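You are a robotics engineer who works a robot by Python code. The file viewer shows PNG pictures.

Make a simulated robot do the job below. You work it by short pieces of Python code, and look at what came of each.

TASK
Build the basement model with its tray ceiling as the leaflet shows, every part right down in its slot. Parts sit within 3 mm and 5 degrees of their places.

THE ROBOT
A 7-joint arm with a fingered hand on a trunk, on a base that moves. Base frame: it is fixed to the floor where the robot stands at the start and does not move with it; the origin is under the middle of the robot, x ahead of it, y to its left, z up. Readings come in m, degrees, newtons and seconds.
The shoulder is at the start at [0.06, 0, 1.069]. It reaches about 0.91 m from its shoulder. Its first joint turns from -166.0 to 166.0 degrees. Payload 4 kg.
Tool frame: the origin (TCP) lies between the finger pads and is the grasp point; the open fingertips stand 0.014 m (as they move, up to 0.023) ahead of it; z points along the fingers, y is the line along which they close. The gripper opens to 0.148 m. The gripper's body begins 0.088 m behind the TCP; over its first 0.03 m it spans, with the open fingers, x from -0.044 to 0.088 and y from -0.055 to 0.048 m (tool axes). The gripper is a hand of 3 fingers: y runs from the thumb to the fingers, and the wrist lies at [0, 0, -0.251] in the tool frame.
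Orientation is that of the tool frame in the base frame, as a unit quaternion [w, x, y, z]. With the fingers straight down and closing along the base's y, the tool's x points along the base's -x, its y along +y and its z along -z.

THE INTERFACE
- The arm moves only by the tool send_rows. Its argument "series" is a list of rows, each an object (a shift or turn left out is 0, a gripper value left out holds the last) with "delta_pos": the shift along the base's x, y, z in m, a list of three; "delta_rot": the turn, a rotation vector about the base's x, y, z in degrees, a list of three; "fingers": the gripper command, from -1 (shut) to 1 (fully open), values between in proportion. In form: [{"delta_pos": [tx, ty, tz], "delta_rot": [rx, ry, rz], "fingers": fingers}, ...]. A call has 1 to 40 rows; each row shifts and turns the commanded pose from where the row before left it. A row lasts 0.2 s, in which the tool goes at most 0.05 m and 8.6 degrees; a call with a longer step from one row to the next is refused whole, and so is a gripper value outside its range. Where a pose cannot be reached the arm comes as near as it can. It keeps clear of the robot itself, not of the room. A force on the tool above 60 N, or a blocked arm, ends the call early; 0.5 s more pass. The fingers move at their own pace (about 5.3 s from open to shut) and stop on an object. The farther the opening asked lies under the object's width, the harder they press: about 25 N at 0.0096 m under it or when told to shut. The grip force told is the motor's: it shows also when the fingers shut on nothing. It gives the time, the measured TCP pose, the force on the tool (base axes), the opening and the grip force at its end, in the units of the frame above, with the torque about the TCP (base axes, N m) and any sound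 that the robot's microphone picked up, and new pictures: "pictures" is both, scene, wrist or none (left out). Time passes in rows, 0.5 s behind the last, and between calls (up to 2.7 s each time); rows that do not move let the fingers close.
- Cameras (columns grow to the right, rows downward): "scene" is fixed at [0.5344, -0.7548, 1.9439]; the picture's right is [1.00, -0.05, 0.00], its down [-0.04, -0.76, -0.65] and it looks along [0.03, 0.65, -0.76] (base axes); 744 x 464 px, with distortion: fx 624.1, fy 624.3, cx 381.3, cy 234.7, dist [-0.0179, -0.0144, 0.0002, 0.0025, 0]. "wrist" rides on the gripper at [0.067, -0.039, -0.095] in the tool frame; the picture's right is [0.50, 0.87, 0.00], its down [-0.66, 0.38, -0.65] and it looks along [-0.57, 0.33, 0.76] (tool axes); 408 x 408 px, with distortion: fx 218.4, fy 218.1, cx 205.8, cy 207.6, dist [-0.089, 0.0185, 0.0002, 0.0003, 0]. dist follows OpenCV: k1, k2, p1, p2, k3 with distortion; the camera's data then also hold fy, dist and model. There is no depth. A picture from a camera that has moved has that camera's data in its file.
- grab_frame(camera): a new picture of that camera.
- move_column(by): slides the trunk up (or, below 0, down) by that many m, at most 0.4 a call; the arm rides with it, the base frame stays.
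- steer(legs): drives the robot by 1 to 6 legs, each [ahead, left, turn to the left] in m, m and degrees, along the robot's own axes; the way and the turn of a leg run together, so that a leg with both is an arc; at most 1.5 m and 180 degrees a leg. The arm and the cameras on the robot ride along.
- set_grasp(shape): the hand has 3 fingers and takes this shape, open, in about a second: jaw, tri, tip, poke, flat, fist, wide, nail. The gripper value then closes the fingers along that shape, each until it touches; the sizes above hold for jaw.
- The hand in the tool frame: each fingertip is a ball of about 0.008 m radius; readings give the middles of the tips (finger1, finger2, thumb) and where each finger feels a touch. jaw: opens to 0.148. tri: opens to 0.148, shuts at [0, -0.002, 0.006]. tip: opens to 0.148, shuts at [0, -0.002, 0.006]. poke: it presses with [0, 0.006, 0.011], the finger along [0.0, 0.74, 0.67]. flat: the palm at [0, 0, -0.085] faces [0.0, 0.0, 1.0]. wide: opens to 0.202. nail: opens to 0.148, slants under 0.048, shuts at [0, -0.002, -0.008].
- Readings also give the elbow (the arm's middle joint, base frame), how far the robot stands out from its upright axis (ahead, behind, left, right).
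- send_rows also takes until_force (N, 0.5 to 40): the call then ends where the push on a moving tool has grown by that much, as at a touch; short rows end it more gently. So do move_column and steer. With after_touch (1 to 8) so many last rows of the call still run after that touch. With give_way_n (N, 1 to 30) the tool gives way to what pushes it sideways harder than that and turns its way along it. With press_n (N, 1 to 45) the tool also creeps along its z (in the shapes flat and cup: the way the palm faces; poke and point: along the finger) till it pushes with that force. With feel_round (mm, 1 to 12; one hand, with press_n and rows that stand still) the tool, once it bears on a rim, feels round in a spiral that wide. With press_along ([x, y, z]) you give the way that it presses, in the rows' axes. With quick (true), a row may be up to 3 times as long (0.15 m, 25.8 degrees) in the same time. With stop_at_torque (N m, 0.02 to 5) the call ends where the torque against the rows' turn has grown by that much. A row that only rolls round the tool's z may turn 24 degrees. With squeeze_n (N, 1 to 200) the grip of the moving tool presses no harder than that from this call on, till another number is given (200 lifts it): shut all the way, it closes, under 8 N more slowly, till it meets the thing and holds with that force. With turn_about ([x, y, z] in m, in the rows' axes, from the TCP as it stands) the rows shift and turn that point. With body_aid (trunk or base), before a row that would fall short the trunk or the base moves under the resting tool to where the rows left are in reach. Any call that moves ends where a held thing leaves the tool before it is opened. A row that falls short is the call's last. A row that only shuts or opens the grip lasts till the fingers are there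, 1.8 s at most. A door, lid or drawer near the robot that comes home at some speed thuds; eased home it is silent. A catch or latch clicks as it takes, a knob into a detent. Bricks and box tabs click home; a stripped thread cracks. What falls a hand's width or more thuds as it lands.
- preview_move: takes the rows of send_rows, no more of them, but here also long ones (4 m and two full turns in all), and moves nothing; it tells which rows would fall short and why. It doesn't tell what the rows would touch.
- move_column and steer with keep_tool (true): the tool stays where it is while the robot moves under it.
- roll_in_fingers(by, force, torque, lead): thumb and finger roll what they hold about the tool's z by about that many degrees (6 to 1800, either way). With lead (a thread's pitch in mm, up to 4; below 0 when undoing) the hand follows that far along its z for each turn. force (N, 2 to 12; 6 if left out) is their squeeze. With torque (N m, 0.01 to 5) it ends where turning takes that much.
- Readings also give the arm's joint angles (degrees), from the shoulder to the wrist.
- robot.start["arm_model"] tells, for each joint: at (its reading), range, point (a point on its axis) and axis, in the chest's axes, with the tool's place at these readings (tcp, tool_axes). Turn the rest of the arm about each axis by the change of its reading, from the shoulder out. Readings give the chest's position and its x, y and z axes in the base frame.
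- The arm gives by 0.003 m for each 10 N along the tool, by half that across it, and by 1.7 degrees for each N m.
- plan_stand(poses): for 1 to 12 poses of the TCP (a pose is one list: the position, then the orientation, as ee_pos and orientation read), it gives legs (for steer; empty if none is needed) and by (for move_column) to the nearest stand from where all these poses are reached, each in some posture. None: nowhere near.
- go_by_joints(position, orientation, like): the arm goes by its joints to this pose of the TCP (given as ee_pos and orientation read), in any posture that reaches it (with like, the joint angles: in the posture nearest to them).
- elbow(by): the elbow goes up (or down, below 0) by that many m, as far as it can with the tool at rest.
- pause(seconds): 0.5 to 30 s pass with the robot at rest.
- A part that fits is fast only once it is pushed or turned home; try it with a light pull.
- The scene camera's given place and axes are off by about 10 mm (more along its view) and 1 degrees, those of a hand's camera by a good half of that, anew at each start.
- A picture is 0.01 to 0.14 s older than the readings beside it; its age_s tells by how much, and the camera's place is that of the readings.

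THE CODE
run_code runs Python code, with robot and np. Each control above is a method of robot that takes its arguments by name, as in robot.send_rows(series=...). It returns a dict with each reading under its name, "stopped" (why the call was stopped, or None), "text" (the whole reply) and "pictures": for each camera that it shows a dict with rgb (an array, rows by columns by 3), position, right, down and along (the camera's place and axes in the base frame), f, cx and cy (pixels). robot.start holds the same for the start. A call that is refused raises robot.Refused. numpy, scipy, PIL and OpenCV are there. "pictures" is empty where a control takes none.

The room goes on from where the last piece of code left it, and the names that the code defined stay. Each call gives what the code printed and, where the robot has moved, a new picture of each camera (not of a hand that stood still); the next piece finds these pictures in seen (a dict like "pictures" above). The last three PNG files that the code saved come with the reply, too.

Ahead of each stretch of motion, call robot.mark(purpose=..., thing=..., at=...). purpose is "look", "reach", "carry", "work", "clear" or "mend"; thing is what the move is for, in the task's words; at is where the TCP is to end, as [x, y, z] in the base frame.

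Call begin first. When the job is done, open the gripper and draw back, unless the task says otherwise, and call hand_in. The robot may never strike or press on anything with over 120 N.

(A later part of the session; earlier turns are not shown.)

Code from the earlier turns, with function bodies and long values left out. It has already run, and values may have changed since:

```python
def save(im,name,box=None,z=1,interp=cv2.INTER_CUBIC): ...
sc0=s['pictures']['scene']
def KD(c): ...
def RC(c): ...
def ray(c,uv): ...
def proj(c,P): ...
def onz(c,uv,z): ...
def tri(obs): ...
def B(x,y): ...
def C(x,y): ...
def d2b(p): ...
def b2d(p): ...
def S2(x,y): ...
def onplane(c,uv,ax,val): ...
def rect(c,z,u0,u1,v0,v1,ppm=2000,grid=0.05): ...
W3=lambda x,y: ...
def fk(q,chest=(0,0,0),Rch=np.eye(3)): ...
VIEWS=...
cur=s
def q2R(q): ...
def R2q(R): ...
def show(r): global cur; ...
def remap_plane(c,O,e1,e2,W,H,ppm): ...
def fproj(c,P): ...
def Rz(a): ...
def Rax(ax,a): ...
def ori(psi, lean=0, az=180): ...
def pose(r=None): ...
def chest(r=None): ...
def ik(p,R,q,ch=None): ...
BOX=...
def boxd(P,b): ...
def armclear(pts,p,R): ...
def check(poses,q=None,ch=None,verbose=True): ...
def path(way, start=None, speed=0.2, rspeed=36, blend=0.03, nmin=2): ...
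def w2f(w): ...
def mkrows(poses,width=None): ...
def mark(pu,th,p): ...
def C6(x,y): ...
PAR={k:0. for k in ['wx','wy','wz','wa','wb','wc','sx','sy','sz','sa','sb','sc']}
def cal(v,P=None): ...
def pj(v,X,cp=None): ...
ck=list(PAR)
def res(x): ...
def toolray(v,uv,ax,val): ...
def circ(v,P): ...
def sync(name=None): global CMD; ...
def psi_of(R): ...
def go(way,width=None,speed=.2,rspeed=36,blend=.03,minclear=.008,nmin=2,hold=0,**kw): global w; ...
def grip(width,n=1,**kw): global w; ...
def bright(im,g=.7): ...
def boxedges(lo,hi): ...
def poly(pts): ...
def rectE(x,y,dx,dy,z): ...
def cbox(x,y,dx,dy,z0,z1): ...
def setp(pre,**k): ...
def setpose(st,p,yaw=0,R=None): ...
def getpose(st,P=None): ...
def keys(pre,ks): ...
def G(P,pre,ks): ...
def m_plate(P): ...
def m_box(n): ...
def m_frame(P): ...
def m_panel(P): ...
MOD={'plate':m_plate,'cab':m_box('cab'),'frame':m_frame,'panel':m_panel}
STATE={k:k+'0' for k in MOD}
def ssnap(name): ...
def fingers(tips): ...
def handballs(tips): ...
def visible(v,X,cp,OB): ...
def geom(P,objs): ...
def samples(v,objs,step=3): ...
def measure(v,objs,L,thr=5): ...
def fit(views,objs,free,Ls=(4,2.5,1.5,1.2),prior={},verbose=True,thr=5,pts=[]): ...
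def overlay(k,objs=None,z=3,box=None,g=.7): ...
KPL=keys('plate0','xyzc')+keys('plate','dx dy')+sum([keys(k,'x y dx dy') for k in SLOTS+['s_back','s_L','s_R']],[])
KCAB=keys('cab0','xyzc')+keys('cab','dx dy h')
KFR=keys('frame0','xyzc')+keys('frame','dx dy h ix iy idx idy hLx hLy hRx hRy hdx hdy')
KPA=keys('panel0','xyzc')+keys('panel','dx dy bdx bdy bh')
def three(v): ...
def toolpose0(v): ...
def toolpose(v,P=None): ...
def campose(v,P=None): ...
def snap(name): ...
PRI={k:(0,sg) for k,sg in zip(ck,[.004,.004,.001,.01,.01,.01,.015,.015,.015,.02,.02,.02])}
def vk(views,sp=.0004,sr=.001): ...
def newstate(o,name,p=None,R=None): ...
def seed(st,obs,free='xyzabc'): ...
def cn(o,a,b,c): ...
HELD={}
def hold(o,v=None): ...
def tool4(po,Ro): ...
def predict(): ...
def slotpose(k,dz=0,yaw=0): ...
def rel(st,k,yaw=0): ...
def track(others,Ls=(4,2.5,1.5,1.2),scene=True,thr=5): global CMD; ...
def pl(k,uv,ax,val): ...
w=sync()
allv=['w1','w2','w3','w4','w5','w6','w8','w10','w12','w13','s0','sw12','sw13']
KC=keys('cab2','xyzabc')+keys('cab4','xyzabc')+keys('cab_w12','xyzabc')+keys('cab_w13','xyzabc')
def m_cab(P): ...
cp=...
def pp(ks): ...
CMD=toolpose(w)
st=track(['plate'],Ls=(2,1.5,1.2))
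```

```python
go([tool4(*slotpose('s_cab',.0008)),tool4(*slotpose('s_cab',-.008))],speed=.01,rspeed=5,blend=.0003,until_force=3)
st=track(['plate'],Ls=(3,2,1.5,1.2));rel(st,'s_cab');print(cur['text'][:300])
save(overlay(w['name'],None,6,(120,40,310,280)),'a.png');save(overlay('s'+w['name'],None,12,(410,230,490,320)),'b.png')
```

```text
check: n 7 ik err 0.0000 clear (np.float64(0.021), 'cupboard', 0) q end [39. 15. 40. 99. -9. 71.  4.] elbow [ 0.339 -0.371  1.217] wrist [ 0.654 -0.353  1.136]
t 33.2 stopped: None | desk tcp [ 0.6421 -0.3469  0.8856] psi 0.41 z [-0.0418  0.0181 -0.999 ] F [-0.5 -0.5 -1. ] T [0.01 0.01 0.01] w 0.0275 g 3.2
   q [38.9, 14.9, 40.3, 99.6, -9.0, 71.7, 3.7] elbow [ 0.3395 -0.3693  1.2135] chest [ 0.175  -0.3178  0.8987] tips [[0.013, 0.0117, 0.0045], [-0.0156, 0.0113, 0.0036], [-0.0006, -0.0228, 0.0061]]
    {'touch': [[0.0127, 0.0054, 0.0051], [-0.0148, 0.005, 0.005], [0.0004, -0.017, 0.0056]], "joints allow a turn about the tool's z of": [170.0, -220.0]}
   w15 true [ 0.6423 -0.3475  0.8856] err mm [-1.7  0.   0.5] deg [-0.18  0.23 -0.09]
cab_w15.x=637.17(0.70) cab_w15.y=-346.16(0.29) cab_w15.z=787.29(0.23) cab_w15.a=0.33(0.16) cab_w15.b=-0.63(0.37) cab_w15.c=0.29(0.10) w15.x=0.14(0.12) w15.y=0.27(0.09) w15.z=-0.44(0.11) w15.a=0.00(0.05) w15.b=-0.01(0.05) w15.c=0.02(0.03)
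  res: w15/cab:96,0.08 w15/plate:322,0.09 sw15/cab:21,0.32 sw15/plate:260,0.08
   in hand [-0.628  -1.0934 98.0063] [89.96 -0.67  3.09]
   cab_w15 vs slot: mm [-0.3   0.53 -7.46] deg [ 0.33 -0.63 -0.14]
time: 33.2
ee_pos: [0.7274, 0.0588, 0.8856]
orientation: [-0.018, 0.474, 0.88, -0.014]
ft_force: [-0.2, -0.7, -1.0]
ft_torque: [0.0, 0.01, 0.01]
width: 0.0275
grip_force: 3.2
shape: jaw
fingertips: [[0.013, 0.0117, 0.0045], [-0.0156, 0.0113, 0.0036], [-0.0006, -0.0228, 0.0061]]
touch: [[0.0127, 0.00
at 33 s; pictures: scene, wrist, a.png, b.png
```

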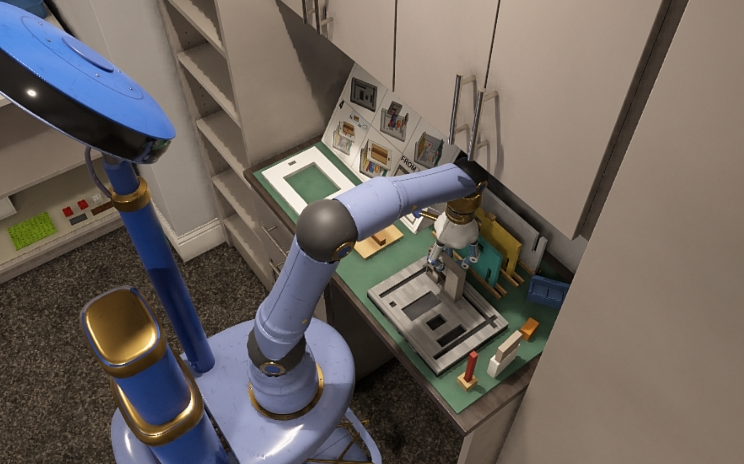

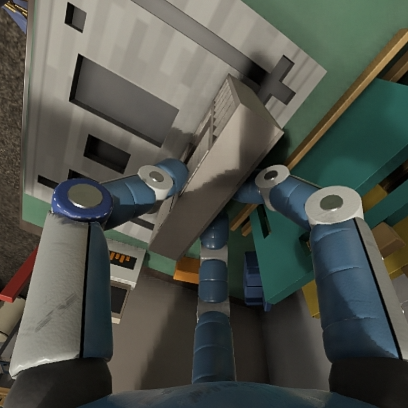

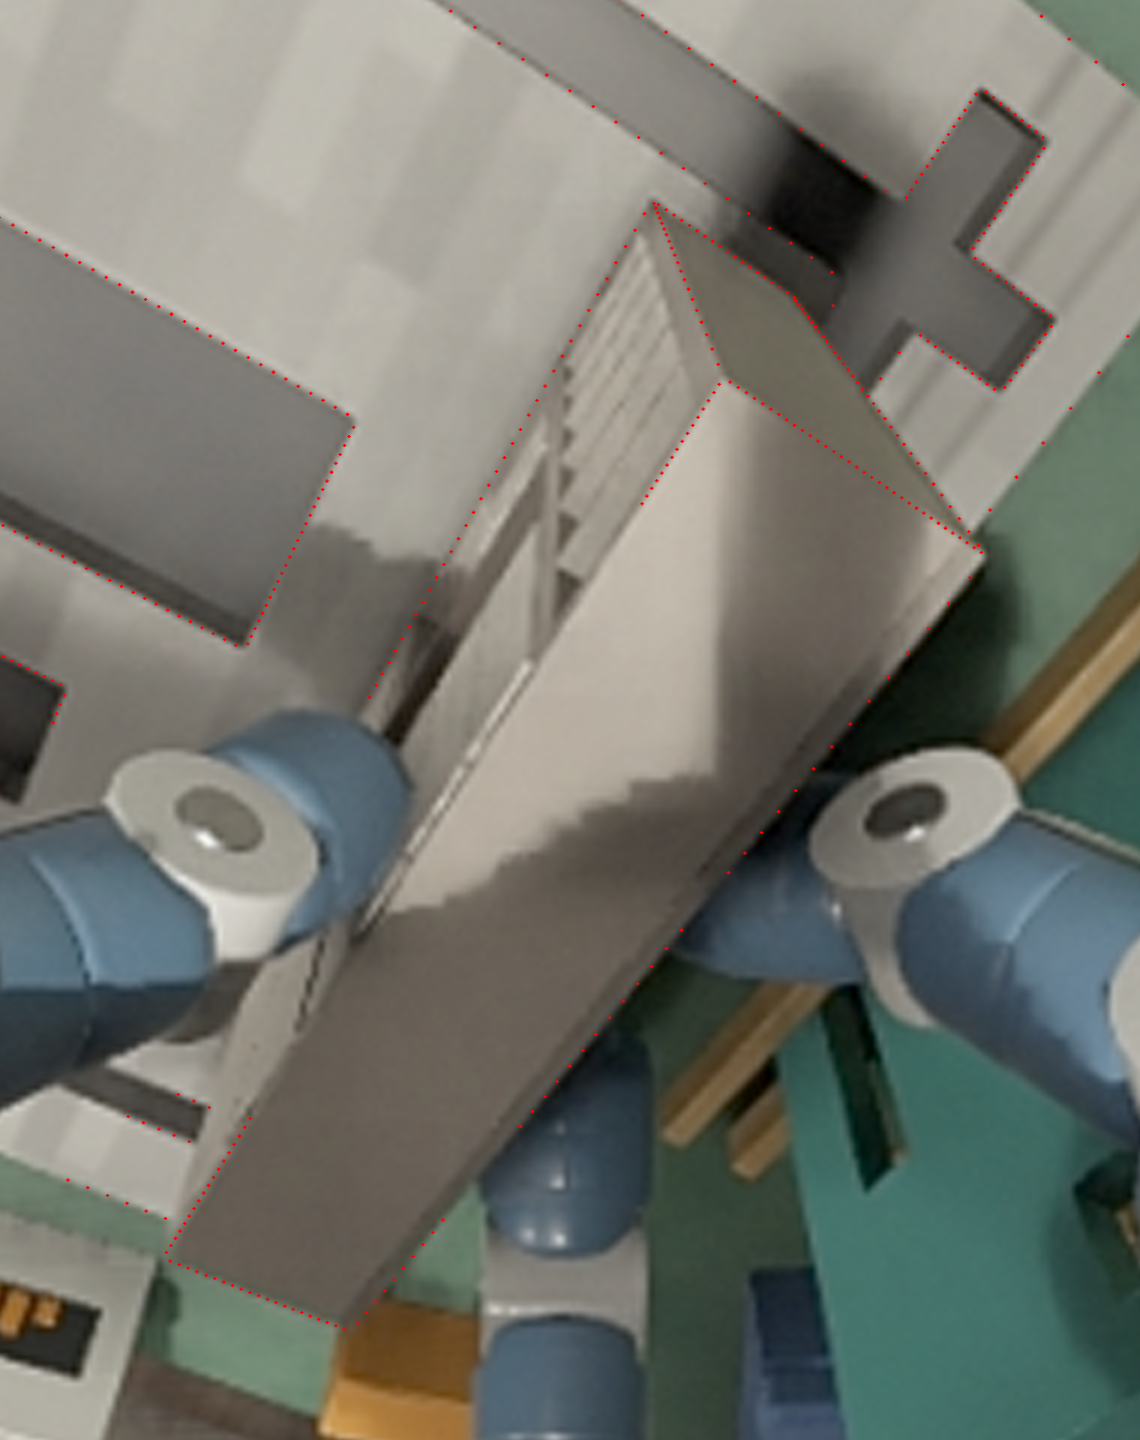

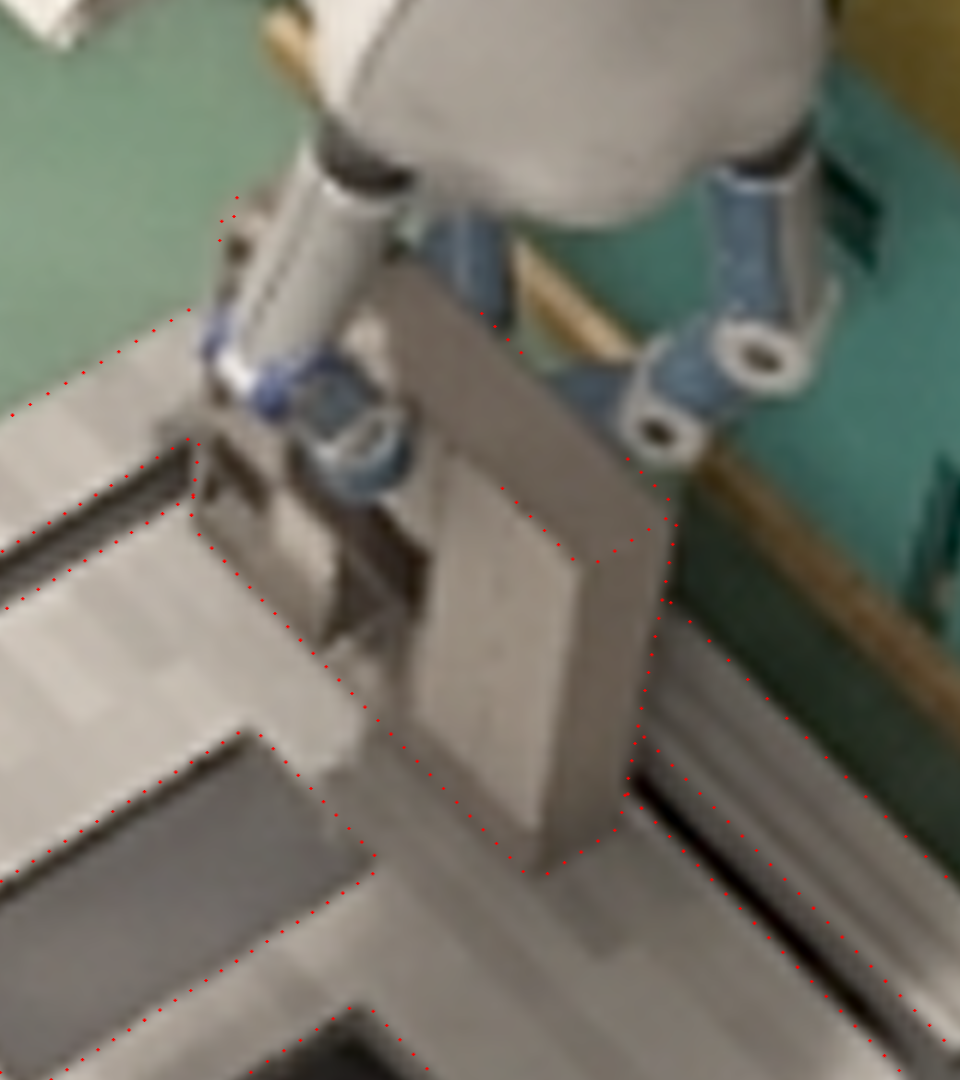

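```python
def crop2uv(p,box,z): return (box[0]+(p[0]+.5)/z-.5,box[1]+(p[1]+.5)/z-.5)
def inplate(k,uv,ax,val):
    c=cal(k);p,R=getpose(VIEWS[k]['st']['plate']);d=b2d(ray(c,uv))@R;o_=(b2d(c['position'])-p)@R
    return o_+d*(val-o_[ax])/d[ax]
print('sofa slot floor',inplate('w15',crop2uv((130,555),(120,40),6),1,.0025),inplate('w15',crop2uv((258,614),(120,40),6),1,.0025))
print('wall slot floor',inplate('w15',crop2uv((1010,346),(120,40),6),0,.0905),inplate('w13',crop2uv((1005,318),(120,40),6),0,.0905))
go([(CMD[0]+[.001,0,-.005],CMD[1])],speed=.008,until_force=2.5,hold=2)
st=track(['plate'],Ls=(5,3,2,1.5,1.2));rel(st,'s_cab');print(cur['text'][:300])
```

```text
sofa slot floor [-0.0043  0.0025 -0.011 ] [ 0.017   0.0025 -0.0137]
wall slot floor [ 0.0905  0.0948 -0.0078] [ 0.0905  0.0944 -0.01  ]
check: n 7 ik err 0.0000 clear (np.float64(0.028), 'cupboard', 0) q end [ 39.  15.  40. 100.  -9.  71.   4.] elbow [ 0.341 -0.371  1.216] wrist [ 0.654 -0.352  1.131]
t 34.6 stopped: stopped in row 5: the force on the tool changed by as much as was asked; the commanded pose now lies on the row's line, as far along as the tool got | desk tcp [ 0.6426 -0.3491  0.8824] psi 0.41 z [-0.0418  0.0181 -0.999 ] F [-0.   0.4  0.1] T [ 0.   -0.01 -0.03] w 0.0272 g 3.6
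   q [38.7, 15.1, 40.1, 99.8, -9.2, 71.3, 3.8] elbow [ 0.3391 -0.3728  1.2181] chest [ 0.1749 -0.3178  0.8987] tips [[0.013, 0.0117, 0.0045], [-0.0156, 0.0113, 0.0036], [-0.0006, -0.0228, 0.0061]]
    {'touch': [[0.0125, 0.0051, 0.0053], [-0.0146, 0.005, 0.0044], [-0.0013, -0.0173, 0.0061]], "joints allow a turn about the tool's z of": [170.0, -220.0], 'stopped in row 5': "the force on the tool changed by as much as was asked; the commanded pose now lies on the row's line, as far along as the tool got"}
   w16 true [ 0.643  -0.3484  0.8825] err mm [-0.5 -1.1  2.4] deg [-0.    0.03 -0.03]
cab_w16.x=638.23(0.73) cab_w16.y=-347.07(0.31) cab_w16.z=784.98(0.23) cab_w16.a=-0.05(0.17) cab_w16.b=-0.88(0.38) cab_w16.c=0.32(0.10) w16.x=0.03(0.11) w16.y=0.73(0.09) w16.z=-0.05(0.11) w16.a=0.01(0.05) w16.b=0.00(0.05) w16.c=0.03(0.03)
  res: w16/cab:97,0.06 w16/plate:357,0.12 sw16/cab:21,0.40 sw16/plate:272,0.08
   in hand [-1.1326 -0.559  97.6074] [90.01 -1.06  3.36]
   cab_w16 vs slot: mm [ 0.76 -0.38 -9.77] deg [-0.04 -0.88 -0.1 ]
time: 34.6
ee_pos: [0.7291, 0.0572, 0.8824]
orientation: [-0.018, 0.474, 0.88, -0.014]
ft_force: [-0.2, 0.3, 0.1]
ft_torque: [0.01, -0.01, -0.03]
width: 0.0272
grip_force: 3.6
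shape: jaw
fingertips: [[0.013, 0.0117, 0.0045], [-0.0156, 0.0113, 0.0036], [-0.0006, -0.0228, 0.0061]]
touch: [[0.0125, 0.0
at 35 s; pictures: scene, wrist
```

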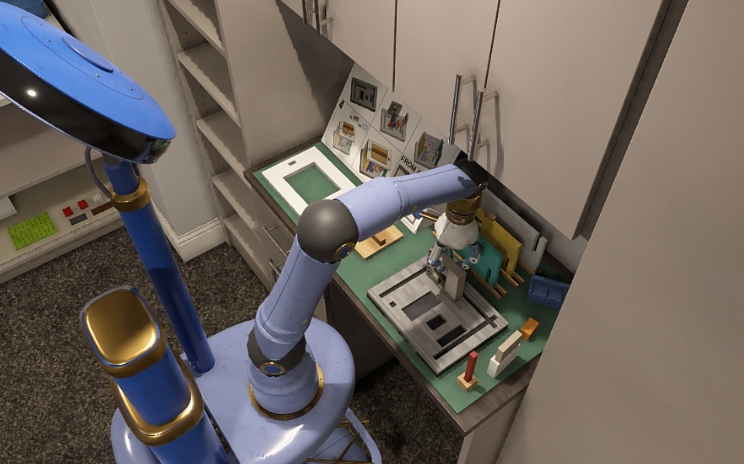

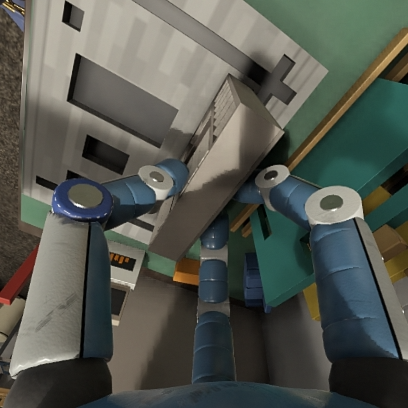

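```python
def m_floor(P):
    d=P['plate.d'];return [((-.06,.0025,-d),(.01,.0025,-d)),((-.0675,.008,-d),(-.0675,.036,-d)),((-.0805,.057,-d),(-.0805,.067,-d)),((.0905,.091,-d),(.0905,.099,-d))],[]
setp('plate',d=.011);MOD['plate']=m_floor
for k in('w13','w14','w15','w16'): fit([k],['plate'],['plate.d'],Ls=(1.5,1.2))
MOD['plate']=m_plate
save(bright(VIEWS['w1']['rgb'],.6),'a.png',(100,100,260,310),6);save(bright(VIEWS['w2']['rgb'],.6),'b.png',(80,125,270,365),6);save(bright(sc0['rgb'],.7),'c.png',(445,255,585,400),9)
```

```text
plate.d=9.53(0.20)
  res: w13/plate:42,0.05
plate.d=9.55(0.20)
  res: w14/plate:43,0.05
plate.d=9.50(0.18)
  res: w15/plate:43,0.05
plate.d=9.67(0.19)
  res: w16/plate:45,0.08
at 35 s; pictures: a.png, b.png, c.png
```

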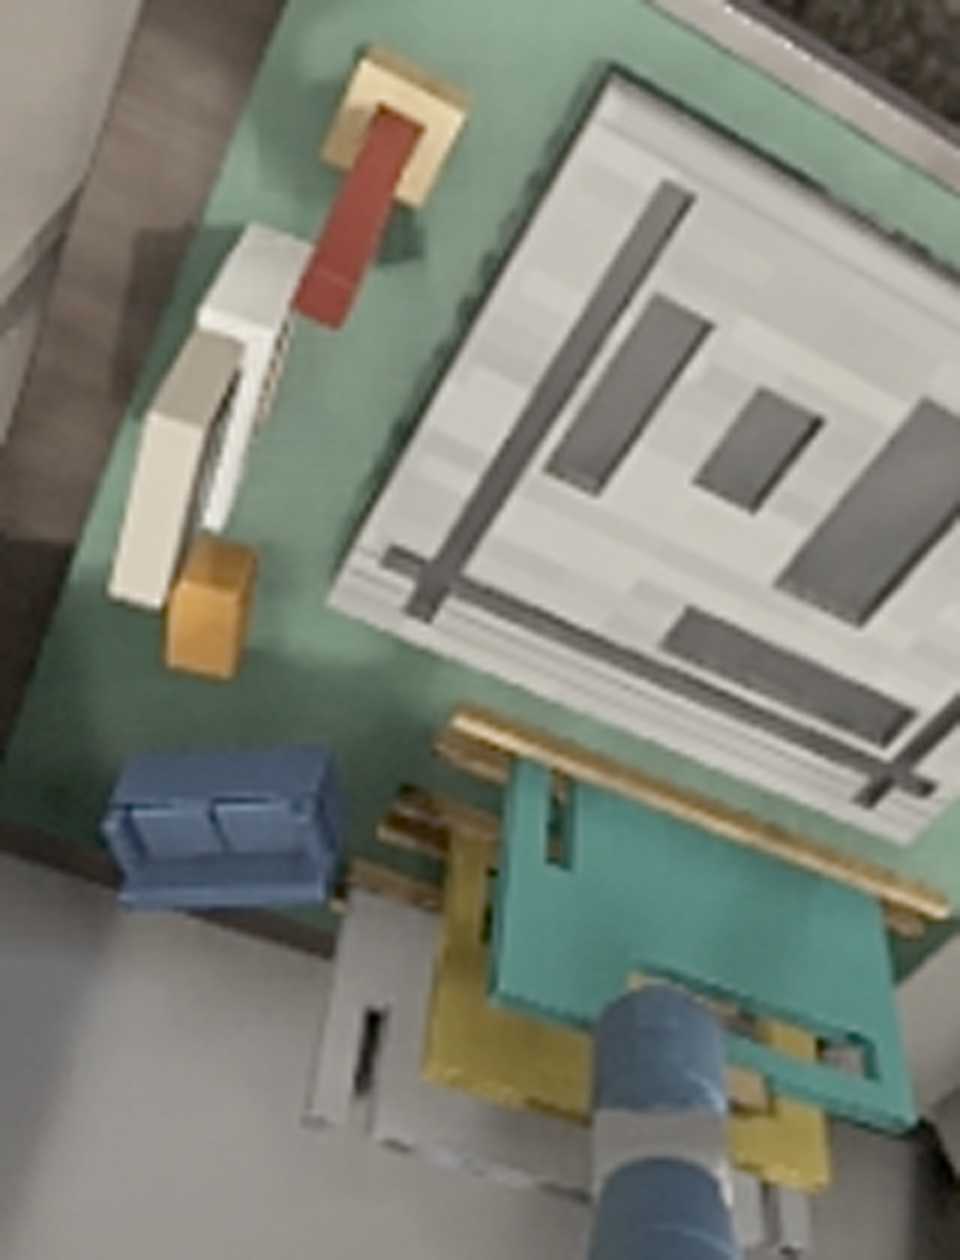

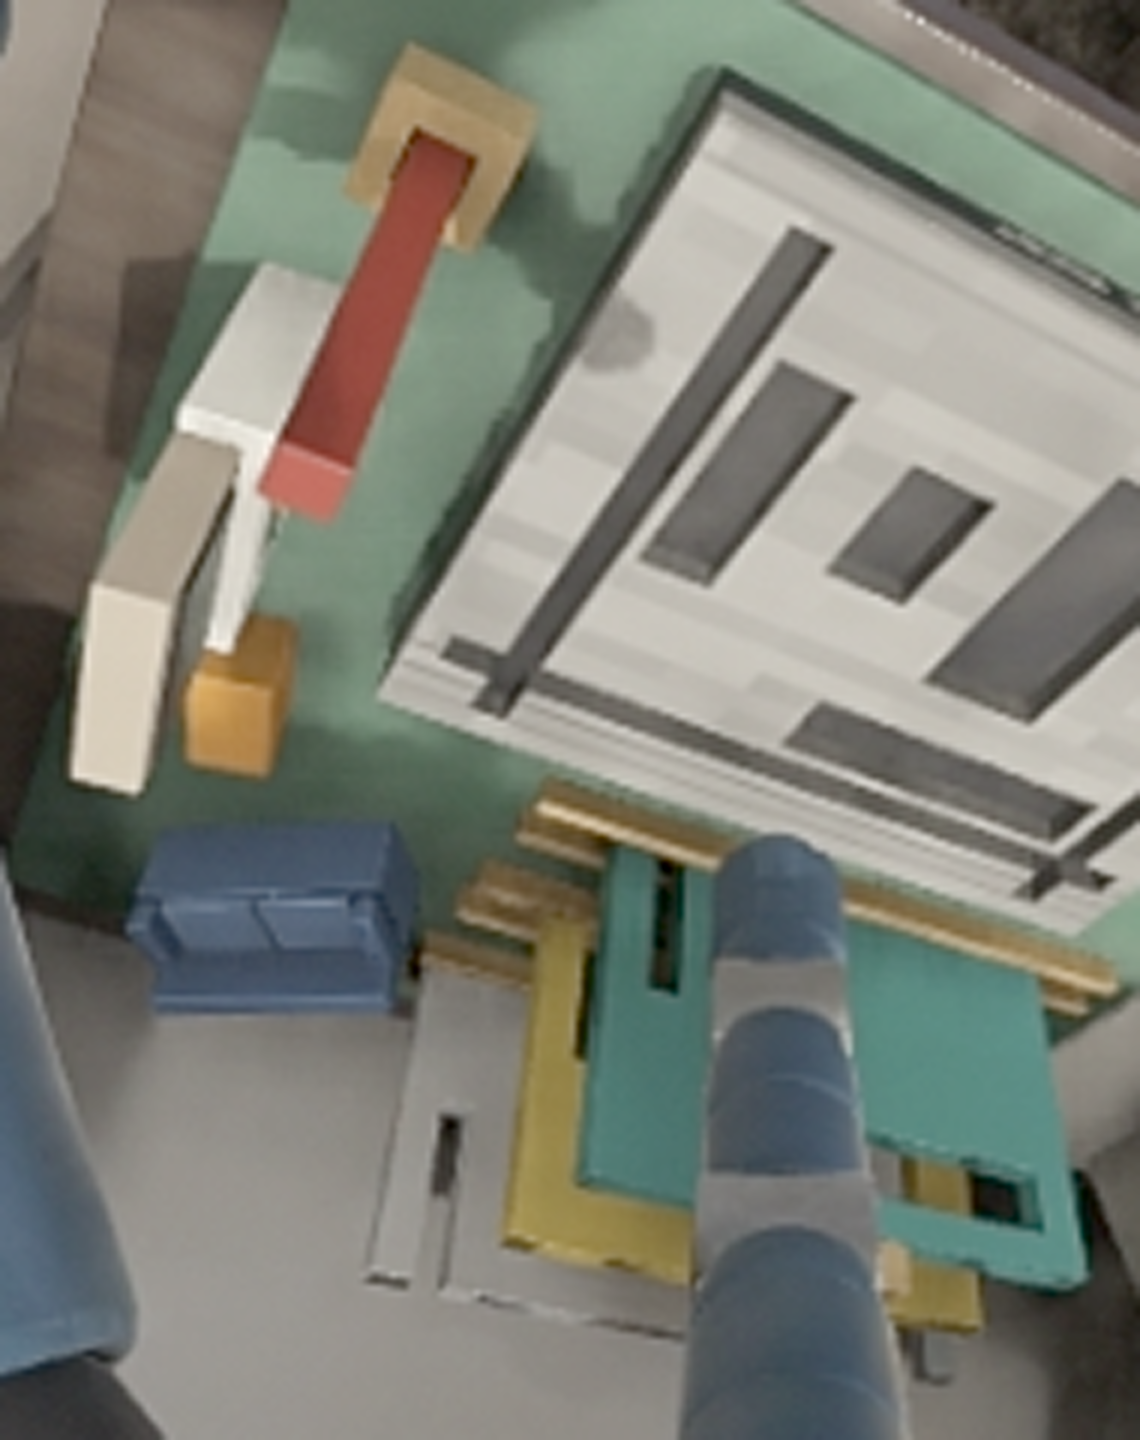

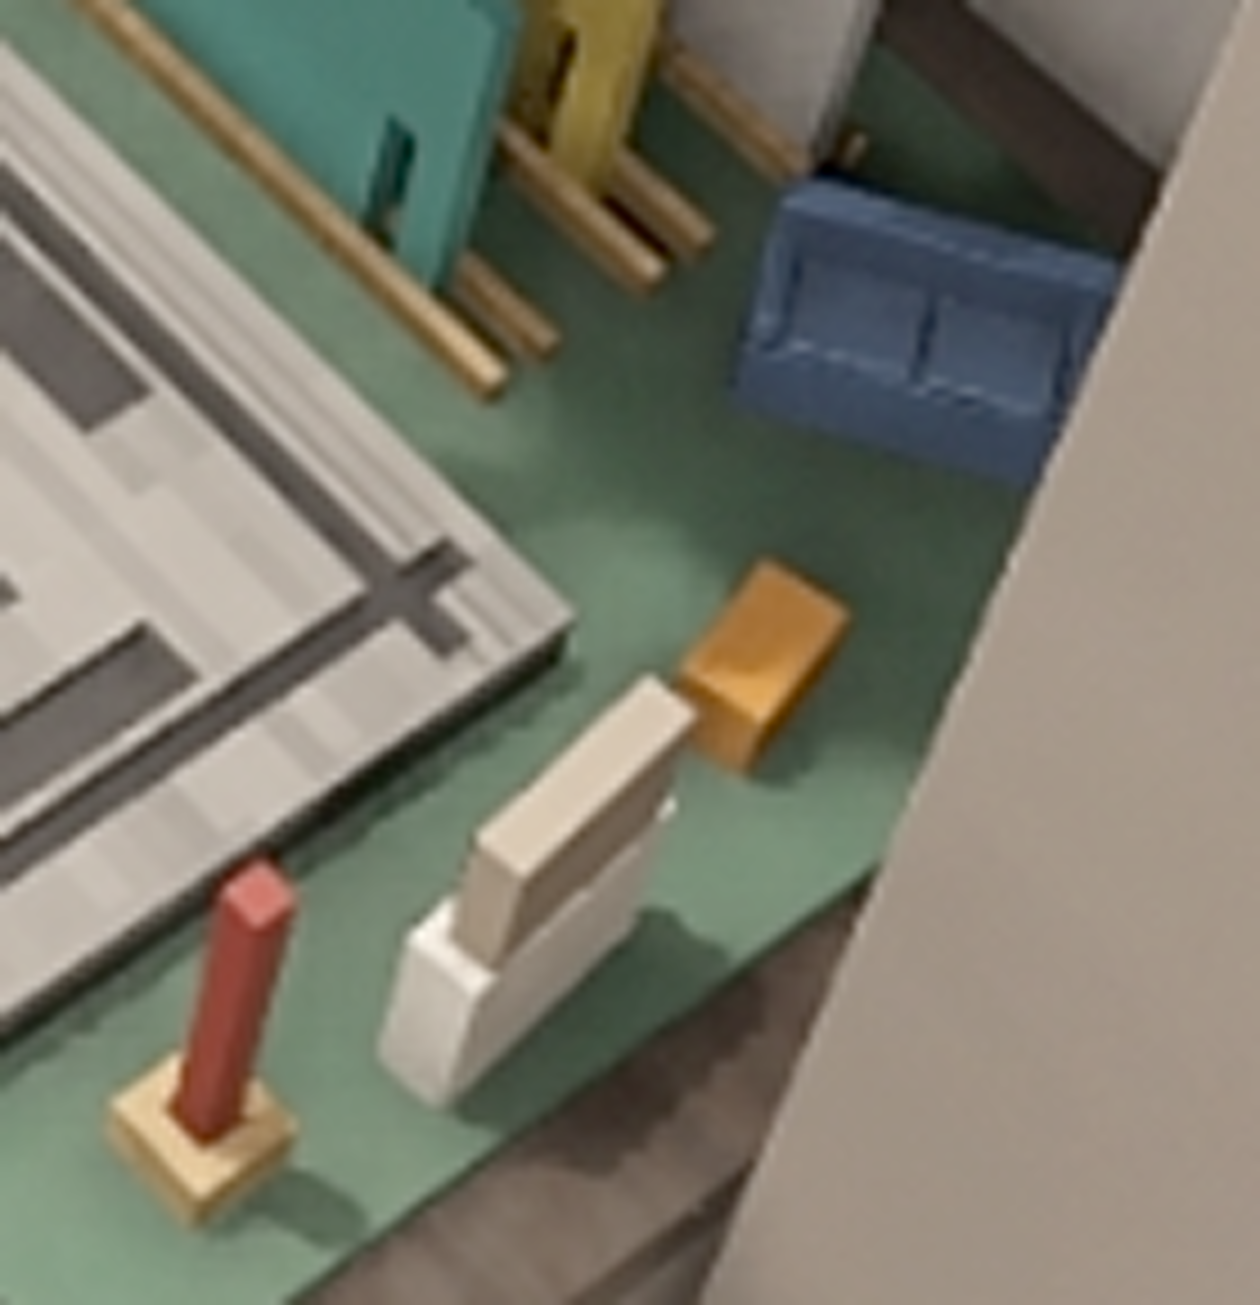

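```python
A1=lambda *p:('w1',crop2uv(p,(100,100),6));A2=lambda *p:('w2',crop2uv(p,(80,125),6));A3=lambda *p:('s0',crop2uv(p,(445,255),9));A4=lambda *p:('w13',W3(*p));A5=lambda *p:('w3',W3(*p));A6=lambda *p:('s0',B(*p))
def T3(n,*obs):
    P,e=tri([(cal(k),uv) for k,uv in obs]);print(n,b2d(P),np.abs(e).max());return b2d(P)
T3('sofa front L bot',A1(325,745),A2(390,820),A3(737,398))
T3('sofa front R bot',A1(135,755),A2(163,830))
T3('sofa back L top',A1(325,905),A2(390,1012),A3(803,177))
T3('sofa backrest front L top',A1(323,890),A2(387,997),A3(785,208))
T3('sofa back R top',A1(122,908),A2(155,1010),A4(812,915))
T3('sofa seat mid',A1(215,803),A2(252,900),A3(918,375))
T3('sofa arm L',A1(315,808),A2(380,905),A3(752,330))
T3('tab top FL',A1(236,597),A2(272,686),A3(678,672))
T3('tab top FR',A1(170,592),A2(188,675),A3(762,722))
T3('tab top BL',A1(232,679),A2(270,778),A3(769,560))
T3('tab top BR',A1(166,668),A2(188,765),A3(851,612))
T3('tab bot FL',A1(255,548),A2(297,620))
T3('fire top FL',A1(192,425),A2(169,603),A3(477,836))
T3('fire top FR',A1(150,408),A2(93,583),A3(521,877))
T3('fire top BL',A1(160,609),A2(138,796),A3(652,675))
T3('fire top BR',A1(109,595),A2(71,779),A3(699,712))
T3('fire mid FR',A1(200,318),A2(180,415),A3(480,988))
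T3('fire mid BL',A1(221,533),A2(232,652),A4(415,835))
T3('fire bot FR',A1(253,224),A2(264,263),A3(440,1107))
T3('post top FL',A1(352,290),A2(354,468),A3(222,889))
T3('post top FR',A1(310,274),A2(281,441),A3(257,927))
T3('post top BL',A1(336,332),A2(331,522),A3(262,857))
T3('holder top FR',A1(364,65),A2(392,73),A3(197,1192))
T3('holder top FL',A1(463,118),A2(523,145),A3(110,1105))
T3('teal TR front',A1(495,990),A2(582,1180),A5(229,725),A6(750,440))
T3('teal TL back',A1(903,1135),A2(1070,1292),A6(502,191))
T3('teal TL front',A1(917,1122),A2(1087,1280),A6(487,203))
T3('teal slot top R',A1(548,866),A2(651,992),A5(319,627),A6(702,500))
T3('teal slot top L',A1(570,872),A2(677,996),A5(341,636),A6(693,488))
T3('teal win BR',A1(632,968),A5(375,700),A6(663,412))
T3('teal win TL',A1(880,1085),A2(1043,1233),A5(586,810),A6(508,236))
T3('teal tab top FR',A5(423,817),A6(620,297))
T3('teal tab top FL',A5(467,828),A6(592,275))
T3('yel TR front',A1(425,1072),A2(505,1236),A5(238,797),A6(842,387))
T3('yel TL front',A1(830,1185),A2(982,1328),A5(561,882),A6(577,152))
T3('gray TR front',A1(306,1115),A2(368,1275),A6(972,360))
T3('gray TL front',A1(810,1250),A2(950,1380),A5(566,927),A6(621,63))
T3('gray slot R in top',A1(374,1138),A2(442,1290),A6(932,325))
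T3('rail R',A1(452,718),A2(540,800),A3(490,385),A5(268,522))
```

```text
sofa front L bot [ 0.7818 -0.4731  0.7677] 0.3
sofa front R bot [ 0.8167 -0.5406  0.7767] 0.4
sofa back L top [ 0.8097 -0.4528  0.8207] 0.5
sofa backrest front L top [ 0.7985 -0.4576  0.8222] 0.6
sofa back R top [ 0.8542 -0.5214  0.8209] 0.2
sofa seat mid [ 0.803  -0.5062  0.7992] 0.6
sofa arm L [ 0.7783 -0.4718  0.8027] 0.6
tab top FL [ 0.6965 -0.5325  0.799 ] 0.7
tab top FR [ 0.7034 -0.5538  0.8001] 1.4
tab top BL [ 0.7365 -0.5215  0.798 ] 0.4
tab top BR [ 0.7412 -0.5442  0.7999] 0.4
tab bot FL [ 0.6994 -0.5321  0.7697] 0.2
fire top FL [ 0.5868 -0.5631  0.8756] 1.1
fire top FR [ 0.5881 -0.5752  0.8753] 0.2
fire top BL [ 0.6472 -0.5543  0.8746] 0.4
fire top BR [ 0.6489 -0.5676  0.875 ] 0.2
fire mid FR [ 0.5862 -0.5756  0.8292] 0.6
fire mid BL [ 0.6487 -0.5474  0.8327] 1.8
fire bot FR [ 0.5851 -0.5755  0.7714] 0.3
post top FL [ 0.5276 -0.5449  0.8894] 0.6
post top FR [ 0.5291 -0.5551  0.888 ] 1.1
post top BL [ 0.5389 -0.5443  0.8899] 0.2
holder top FR [ 0.5185 -0.5647  0.7895] 0.9
holder top FL [ 0.5186 -0.536   0.788 ] 0.7
teal TR front [ 0.7331 -0.4089  0.8923] 1.4
teal TL back [ 0.737  -0.2364  0.8935] 0.2
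teal TL front [ 0.7269 -0.2378  0.8932] 0.3
teal slot top R [ 0.73   -0.3939  0.8337] 0.3
teal slot top L [ 0.7334 -0.3837  0.8303] 0.4
teal win BR [ 0.7313 -0.3587  0.8621] 1.2
teal win TL [ 0.7304 -0.2504  0.8796] 0.3
teal tab top FR [ 0.7293 -0.3247  0.908 ] 0.0
teal tab top FL [ 0.7287 -0.3064  0.9068] 0.4
yel TR front [ 0.7948 -0.4045  0.8876] 4.0
yel TL front [ 0.7822 -0.237   0.8927] 0.6
gray TR front [ 0.842  -0.4337  0.8919] 0.3
gray TL front [ 0.839  -0.2057  0.8911] 0.9
gray slot R in top [ 0.8424 -0.4078  0.8919] 0.5
rail R [ 0.7279 -0.4389  0.7816] 1.7
at 35 s; pictures: none, as the robot has not moved
```

```python
def fray(v,uv,az,off):
    c=cal(v);p,R=toolpose(VIEWS[v]);R=R@Rz(az);d=b2d(ray(c,uv))@R;o_=(b2d(c['position'])-p)@R
    return o_+d*(np.sign(o_[1])*off-o_[1])/d[1]
for v,az,pp_ in(('w3',270,[(90,572),(140,392)]),('w5',270,[(150,575),(385,497)]),('w5',30,[(1118,580),(927,466)]),('w8',270,[(197,578),(422,511)]),('w8',30,[(1078,585),(887,482)]),('w13',270,[(257,585),(463,526)]),('w13',30,[(995,608),(812,526)]),('w7',30,[(910,640),(750,565)])):
    print(v,az,[fray(v,W3(*p),az,x) for p,x in zip(pp_,(.0105,.009))],VIEWS[v]['tips'][0 if az==30 else 2])
MAT=.771
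def m_sofa(P):
    dx,dy,h,t,hs,ha,ta=G(P,'sofa','dx dy h t hs ha ta');x=dx/2;y=dy/2
    bs=[cbox(0,0,dx,dy,0,hs),([x-t,-y,0],[x,y,h]),([-x,-y,0],[x,-y+ta,ha]),([-x,y-ta,0],[x,y,ha])]
    E=[]
    for sg in(-1,1): E+=poly([(-x,sg*y,0),(x,sg*y,0),(x,sg*y,h),(x-t,sg*y,h),(x-t,sg*y,ha),(-x,sg*y,ha)])
    E+=[((a,-y,b),(a,y,b)) for a,b in((-x,0),(x,0),(x,h),(x-t,h))]
    return E,bs
def m_fire(P):
    dx,dy,h,hm,tx,ty,oy=G(P,'fire','dx dy h hm tx ty oy');a=cbox(0,0,dx,dy,0,hm);b=cbox(0,oy,tx,ty,hm,h)
    return boxedges(*a)+boxedges(*b),[a,b]
def m_side(n):
    # x along the wall (slot end at +x), y across
    def f(P):
        L,t,h,sx,sw,sh,tx,tw,th,tt=G(P,'side','dx dy h sx sw sh tx tw th tt');x=L/2;y=t/2
        prof=[(-x,0),(sx-sw/2,0),(sx-sw/2,sh),(sx+sw/2,sh),(sx+sw/2,0),(x,0),(x,h),(-x,h)]
        x0,x1,z0,z1=G(P,n,'x0 x1 z0 z1');win=[(x0,z0),(x1,z0),(x1,z1),(x0,z1)];E=[]
        for pr in(prof,win):
            for sg in(-1,1): E+=poly([(a,sg*y,b) for a,b in pr])
            E+=[((a,-y,b),(a,y,b)) for a,b in pr]
        tab=cbox(tx,0,tw,tt,h,h+th);E+=boxedges(*tab)
        bs=[([a,-y,c],[b,y,d]) for a,b,c,d in[(-x,x0,0,h),(x1,sx-sw/2,0,h),(-x,x,z1,h),(-x,sx-sw/2,0,z0),(x1,x,sh,h),(sx+sw/2,x,0,h)]]
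        return E,bs+[tab]
    return f
def m_gray(P):
    t,L,h,sy,sw,sh=G(P,'gray','dx dy h sy sw sh');x=t/2;y=L/2
    pr=[(-y,0),(y,0),(y,h),(sy+sw/2,h),(sy+sw/2,sh),(sy-sw/2,sh),(sy-sw/2,h),(-sy+sw/2,h),(-sy+sw/2,sh),(-sy-sw/2,sh),(-sy-sw/2,h),(-y,h)];E=[]
    for sg in(-1,1): E+=poly([(sg*x,a,b) for a,b in pr])
    E+=[((-x,a,b),(x,a,b)) for a,b in pr]
    return E,[([-x,a,0],[x,b,d]) for a,b,d in[(-y,y,sh),(-y,-sy-sw/2,h),(sy+sw/2,y,h),(-sy+sw/2,sy-sw/2,h)]]
MOD.update(sofa=m_sofa,tab=m_box('tab'),fire=m_fire,post=m_box('post'),holder=m_box('holder'),teal=m_side('teal'),yel=m_side('yel'),gray=m_gray,rack=lambda P:([],[cbox(u+d,0,.007,.24,0,.011) for u in(0,.055,.11) for d in(-.0095,.0095)]))
setp('sofa',dx=.038,dy=.084,h=.05,t=.011,hs=.028,ha=.034,ta=.007);setpose('sofa0',[.817,-.497,MAT],32)
setp('tab',dx=.04,dy=.024,h=.028);setpose('tab0',[.7195,-.538,MAT],14.5)
setp('fire',dx=.07,dy=.02,h=.104,hm=.058,tx=.061,ty=.0125,oy=-.0037);setpose('fire0',[.6175,-.5615,MAT],7.5)
setp('post',dx=.012,dy=.012,h=.119);setpose('post0',[.534,-.550,MAT],0)
setp('holder',dx=.03,dy=.03,h=.018);setpose('holder0',[.5335,-.5503,MAT],0)
setp('side',dx=.175,dy=.01,h=.121,sx=.0675,sw=.011,sh=.061,tx=-.0075,tw=.019,th=.015,tt=.01)
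setp('teal',x0=-.073,x1=.035,z0=.091,z1=.109);setp('yel',x0=-.065,x1=-.025,z0=.012,z1=.095)
setp('gray',dx=.01,dy=.23,h=.121,sy=.095,sw=.011,sh=.06)
setpose('teal0',[.735,-.3235,MAT],-89);setpose('yel0',[.790,-.3225,MAT],-89);setpose('gray0',[.845,-.320,MAT],1);setpose('rack0',[.735,-.3215,MAT],1)
for o in MOD:
    if o not in STATE:
        STATE[o]=o+'0'
        for v in VIEWS.values(): v['st'][o]=o+'0'
vs=['w1','w2','w3','w13','w16','s0']
fit(vs,['sofa'],keys('sofa0','xyc')+keys('sofa','h t ha'),Ls=(2,1.5,1.2))
fit(vs,['tab'],keys('tab0','xyc')+['tab.h'],Ls=(2,1.5,1.2))
fit(vs,['fire'],keys('fire0','xyc')+keys('fire','h hm tx ty oy'),Ls=(2,1.5,1.2))
fit(vs,['post','holder'],keys('post0','xyabc')+['post.h']+keys('holder0','xyc')+keys('holder','dx dy h'),Ls=(2,1.5,1.2))
fit(vs,['teal','yel','gray'],keys('teal0','xybc')+keys('yel0','xybc')+keys('gray0','xybc')+keys('side','h sx sw sh tx tw th')+keys('teal','x0 x1 z0 z1')+keys('yel','x0 x1 z1')+keys('gray','h sw sh'),Ls=(3,2,1.5,1.2))
save(overlay('w2',None,6,(80,125,270,365)),'a.png');save(overlay('s0',None,6,(420,170,590,400)),'b.png');save(overlay('w16'),'c.png')
```

```text
w3 270 [array([ 0.0652,  0.0105, -0.0488]), array([ 0.0776,  0.009 , -0.0173])] [0.0001, -0.0818, 0.0061]
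w5 270 [array([ 0.061 ,  0.0105, -0.0464]), array([ 0.0456,  0.009 , -0.0162])] [0.0001, -0.0381, 0.0057]
w5 30 [array([ 0.059 , -0.0105, -0.0454]), array([ 0.0516, -0.009 , -0.0121])] [0.0314, 0.0189, 0.0055]
w8 270 [array([ 0.0575,  0.0105, -0.0445]), array([ 0.0404,  0.009 , -0.0156])] [-0.0008, -0.031, 0.006]
w8 30 [array([ 0.0558, -0.0105, -0.0442]), array([ 0.046 , -0.009 , -0.0117])] [0.0271, 0.0153, 0.0057]
w13 270 [array([ 0.0524,  0.0105, -0.0424]), array([ 0.0344,  0.009 , -0.0148])] [-0.0005, -0.0248, 0.0068]
w13 30 [array([ 0.0479, -0.0105, -0.043 ]), array([ 0.034 , -0.009 , -0.0141])] [0.0129, 0.011, 0.0039]
w7 30 [array([ 0.0388, -0.0105, -0.043 ]), array([ 0.0238, -0.009 , -0.0168])] [0.0021, 0.008, 0.0036]
sofa0.x=815.58(0.39) sofa0.y=-496.77(0.33) sofa0.c=34.89(0.45) sofa.h=50.06(0.41) sofa.t=11.09(0.56) sofa.ha=34.11(0.51)
  res: w1/sofa:46,0.23 w2/sofa:30,0.17 w13/sofa:23,0.13 w16/sofa:23,0.18 s0/sofa:41,0.16
tab0.x=719.26(0.42) tab0.y=-538.41(0.33) tab0.c=14.55(1.56) tab.h=27.66(0.35)
  res: w1/tab:12,0.23 w2/tab:18,0.22 w3/tab:6,0.36 w13/tab:11,0.11 w16/tab:17,0.15 s0/tab:13,0.10
fire0.x=617.28(0.19) fire0.y=-562.56(0.14) fire0.c=6.98(0.23) fire.h=103.46(0.56) fire.hm=57.86(0.49) fire.tx=58.89(0.99) fire.ty=14.03(0.25) fire.oy=-2.21(0.19)
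  res: w1/fire:59,0.25 w2/fire:64,0.18 w3/fire:27,0.20 w13/fire:21,0.24 w16/fire:16,0.20 s0/fire:56,0.18
post0.x=532.01(1.20) post0.y=-551.05(0.53) post0.a=-0.39(0.28) post0.b=0.61(0.63) post0.c=0.32(1.88) post.h=118.50(0.25) holder0.x=533.54(0.37) holder0.y=-550.46(0.17) holder0.c=0.23(0.85) holder.dx=30.38(0.50) holder.dy=29.93(0.34) holder.h=17.09(0.74)
  res: w1/post:26,0.21 w1/holder:23,0.09 w2/post:46,0.16 w2/holder:33,0.09 w16/post:8,0.08 s0/post:27,0.19 s0/holder:21,0.15
teal0.x=736.38(0.25) teal0.y=-321.48(0.10) teal0.b=0.28(0.17) teal0.c=-89.56(0.09) yel0.x=790.61(1.36) yel0.y=-321.16(0.39) yel0.b=0.67(0.66) yel0.c=-89.63(0.22) gray0.x=847.47(1.62) gray0.y=-318.19(0.44) gray0.b=-0.39(0.77) gray0.c=0.37(0.17) side.h=119.82(0.14) side.sx=67.69(0.22) side.sw=10.94(0.41) side.sh=60.04(0.45) side.tx=-7.39(0.28) side.tw=19.10(0.53) side.th=14.08(0.29) teal.x0=-72.83(0.44) teal.x1=37.52(0.49) teal.z0=87.90(0.15) teal.z1=107.86(0.17) yel.x0=-64.57(0.80) yel.x1=-26.50(0.57) yel.z1=98.05(0.46) gray.h=119.29(0.50) gray.sw=11.24(0.67) gray.sh=58.98(1.79)
  res: w1/teal:72,0.15 w1/yel:35,0.12 w1/gray:25,0.16 w2/teal:75,0.13 w2/yel:12,0.12 w2/gray:9,0.05 w3/teal:181,0.13 w3/yel:70,0.15 w3/gray:49,0.21 w13/teal:109,0.14 w13/yel:7,0.15 w16/teal:110,0.18 w16/yel:1,0.60 s0/teal:106,0.10 s0/yel:84,0.17 s0/gray:88,0.13
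Traceback (most recent call last):
  File "code32", line 57, in <module>
    save(overlay('w2',None,6,(80,125,270,365)),'a.png');save(overlay('s0',None,6,(420,170,590,400)),'b.png');save(overlay('w16'),'c.png')
         ~~~~~~~^^^^^^^^^^^^^^^^^^^^^^^^^^^^^^
  File "code15", line 151, in overlay
    for m in samples(v,objs or list(v['st']),1.5):
             ~~~~~~~^^^^^^^^^^^^^^^^^^^^^^^^^^^^^
  File "code15", line 100, in samples
    p,R=getpose(v['st'][o]);E=p+g[o][0]@R.T
                                ~~~~~~~^~~~
ValueError: matmul: Input operand 1 has a mismatch in its core dimension 0, with gufunc signature (n?,k),(k,m?)->(n?,m?) (size 3 is different from 0)
at 35 s; pictures: none, as the robot has not moved
```

```python
def m_rack(P):
    bs=[cbox(u+d,0,.007,.24,0,.011) for u in(0,.055,.11) for d in(-.0095,.0095)];return boxedges(*bs[0]),bs
MOD['rack']=m_rack;setpose('rack0',[.7365,-.3205,MAT],.42)
def fingers(tips):
    out=[]
    for t,az in zip(tips,(30,150,270)):
        t=np.array(t,float);e=Rz(az)[:,0];rr=t@e;lat=np.r_[t[:2],0]-rr*e;ez=np.array([0,0,1.])
        pip=np.interp(rr,[.006,.017,.025,.031,.038,.06,.082],[.039,.048,.0525,.057,.061,.067,.065]);dip=rr+np.interp(rr,[.006,.02,.038,.082],[.018,.015,.012,-.004])
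        out.append([e*.035-ez*.085,e*pip-ez*.044+lat*.45,e*dip-ez*.0145+lat*.8,t])
    return out
def tipsat(width):
    rr=(width+.016)/2;return [[rr*np.cos(a),rr*np.sin(a),.006] for a in np.radians([30,150,270])]
def handS(tips):
    S=list(handballs(tips))+[[0,0,-.12,.036],[.066,-.041,-.101,.018],[.05,-.03,-.115,.012]]
    return np.array(S+[[.03*np.cos(a),.03*np.sin(a),-.102,.018] for a in np.radians([30,150,270])])
def handclear(poses,width,skip=(),states=None,top=4):
    S=handS(tipsat(width));out={};states=dict(STATE,**(states or {}))
    for i,(p,R) in enumerate(poses):
        X=p+S[:,:3]@R.T
        for o,st in states.items():
            if o in skip: continue
            po,Ro=getpose(st);Y=(X-po)@Ro;D=np.min([boxd(Y,np.array(b)) for b in MOD[o](PAR)[1]],0)-S[:,3];d=D.min()
            if o not in out or d<out[o][0]/1000: out[o]=(round(float(d)*1000,1),i,int(D.argmin()))
        d=(X[:,2]-S[:,3]).min()-MAT
        if 'mat' not in out or d<out['mat'][0]/1000: out['mat']=(round(float(d)*1000,1),i)
        for k,b in BOX.items():
            d=(boxd(X,np.array(b))-S[:,3]).min()
            if k not in out or d<out[k][0]/1000: out[k]=(round(float(d)*1000,1),i)
    print('   hand clear mm',sorted(out.items(),key=lambda a:a[1][0])[:top])
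def heldclear(poses,skip=(),H=None,top=4):
    H=H or HELD;E=np.array(MOD[H['o']](PAR)[0],float);Q=np.concatenate([E[:,0]+(E[:,1]-E[:,0])*t for t in np.linspace(0,1,40)]);out={}
    for i,(p,R) in enumerate(poses):
        X=p+(H['p']+Q@H['R'].T)@R.T
        for o,st in STATE.items():
            if o in skip or o==H['o']: continue
            po,Ro=getpose(st);Y=(X-po)@Ro;d=min(boxd(Y,np.array(b)).min() for b in MOD[o](PAR)[1])
            if o not in out or d<out[o][0]/1000: out[o]=(round(float(d)*1000,1),i)
        for k,b in BOX.items():
            d=boxd(X,np.array(b)).min()
            if k not in out or d<out[k][0]/1000: out[k]=(round(float(d)*1000,1),i)
    print('   held clear mm',sorted(out.items(),key=lambda a:a[1][0])[:top])
def compose(A,B): return A[0]+A[1]@B[0],A[1]@B[1]
for lean in(0,6,12):
  for sh in(0,.006):
    Gs=(np.array([.0135-.004,sh,.05-.005]),ori(180,lean,90));print(lean,sh)
    handclear([compose(getpose('sofa0'),Gs)],.034,['sofa']);handclear([compose(slotpose('s_sofa',-.01,90),Gs)],.03,['sofa'])
save(overlay('w2',None,6,(80,125,270,365)),'a.png');save(overlay('s0',None,6,(420,170,590,400)),'b.png');save(overlay('w16'),'c.png')
```

```text
0 0
   hand clear mm [('back', (-2.8, 0)), ('gray', (19.9, 0, 55)), ('mat', (31.0, 0)), ('rack', (38.7, 0, 71))]
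   hand clear mm [('cab', (6.3, 0, 7)), ('plate', (21.0, 0, 23)), ('mat', (44.7, 0)), ('teal', (87.9, 0, 73))]
0 0.006
   hand clear mm [('back', (0.7, 0)), ('gray', (14.0, 0, 55)), ('mat', (31.0, 0)), ('rack', (34.8, 0, 71))]
   hand clear mm [('cab', (12.3, 0, 7)), ('plate', (21.0, 0, 23)), ('mat', (44.7, 0)), ('teal', (93.8, 0, 73))]
6 0
   hand clear mm [('back', (3.5, 0)), ('gray', (15.2, 0, 54)), ('mat', (28.8, 0)), ('rack', (39.2, 0, 71))]
   hand clear mm [('cab', (11.1, 0, 7)), ('plate', (19.0, 0, 47)), ('mat', (42.7, 0)), ('teal', (100.1, 0, 73))]
6 0.006
   hand clear mm [('back', (6.9, 0)), ('gray', (9.5, 0, 55)), ('mat', (28.8, 0)), ('rack', (35.2, 0, 71))]
   hand clear mm [('cab', (17.1, 0, 7)), ('plate', (19.0, 0, 47)), ('mat', (42.7, 0)), ('teal', (105.9, 0, 73))]
12 0
   hand clear mm [('gray', (10.1, 0, 53)), ('back', (10.1, 0)), ('mat', (26.6, 0)), ('yel', (38.6, 0, 76))]
   hand clear mm [('cab', (16.3, 0, 7)), ('plate', (17.0, 0, 47)), ('mat', (40.7, 0)), ('teal', (112.6, 0, 73))]
12 0.006
   hand clear mm [('gray', (4.8, 0, 54)), ('back', (13.5, 0)), ('mat', (26.6, 0)), ('yel', (34.3, 0, 76))]
   hand clear mm [('plate', (17.0, 0, 47)), ('cab', (22.3, 0, 7)), ('mat', (40.7, 0)), ('teal', (118.4, 0, 73))]
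at 35 s; pictures: a.png, b.png, c.png
```

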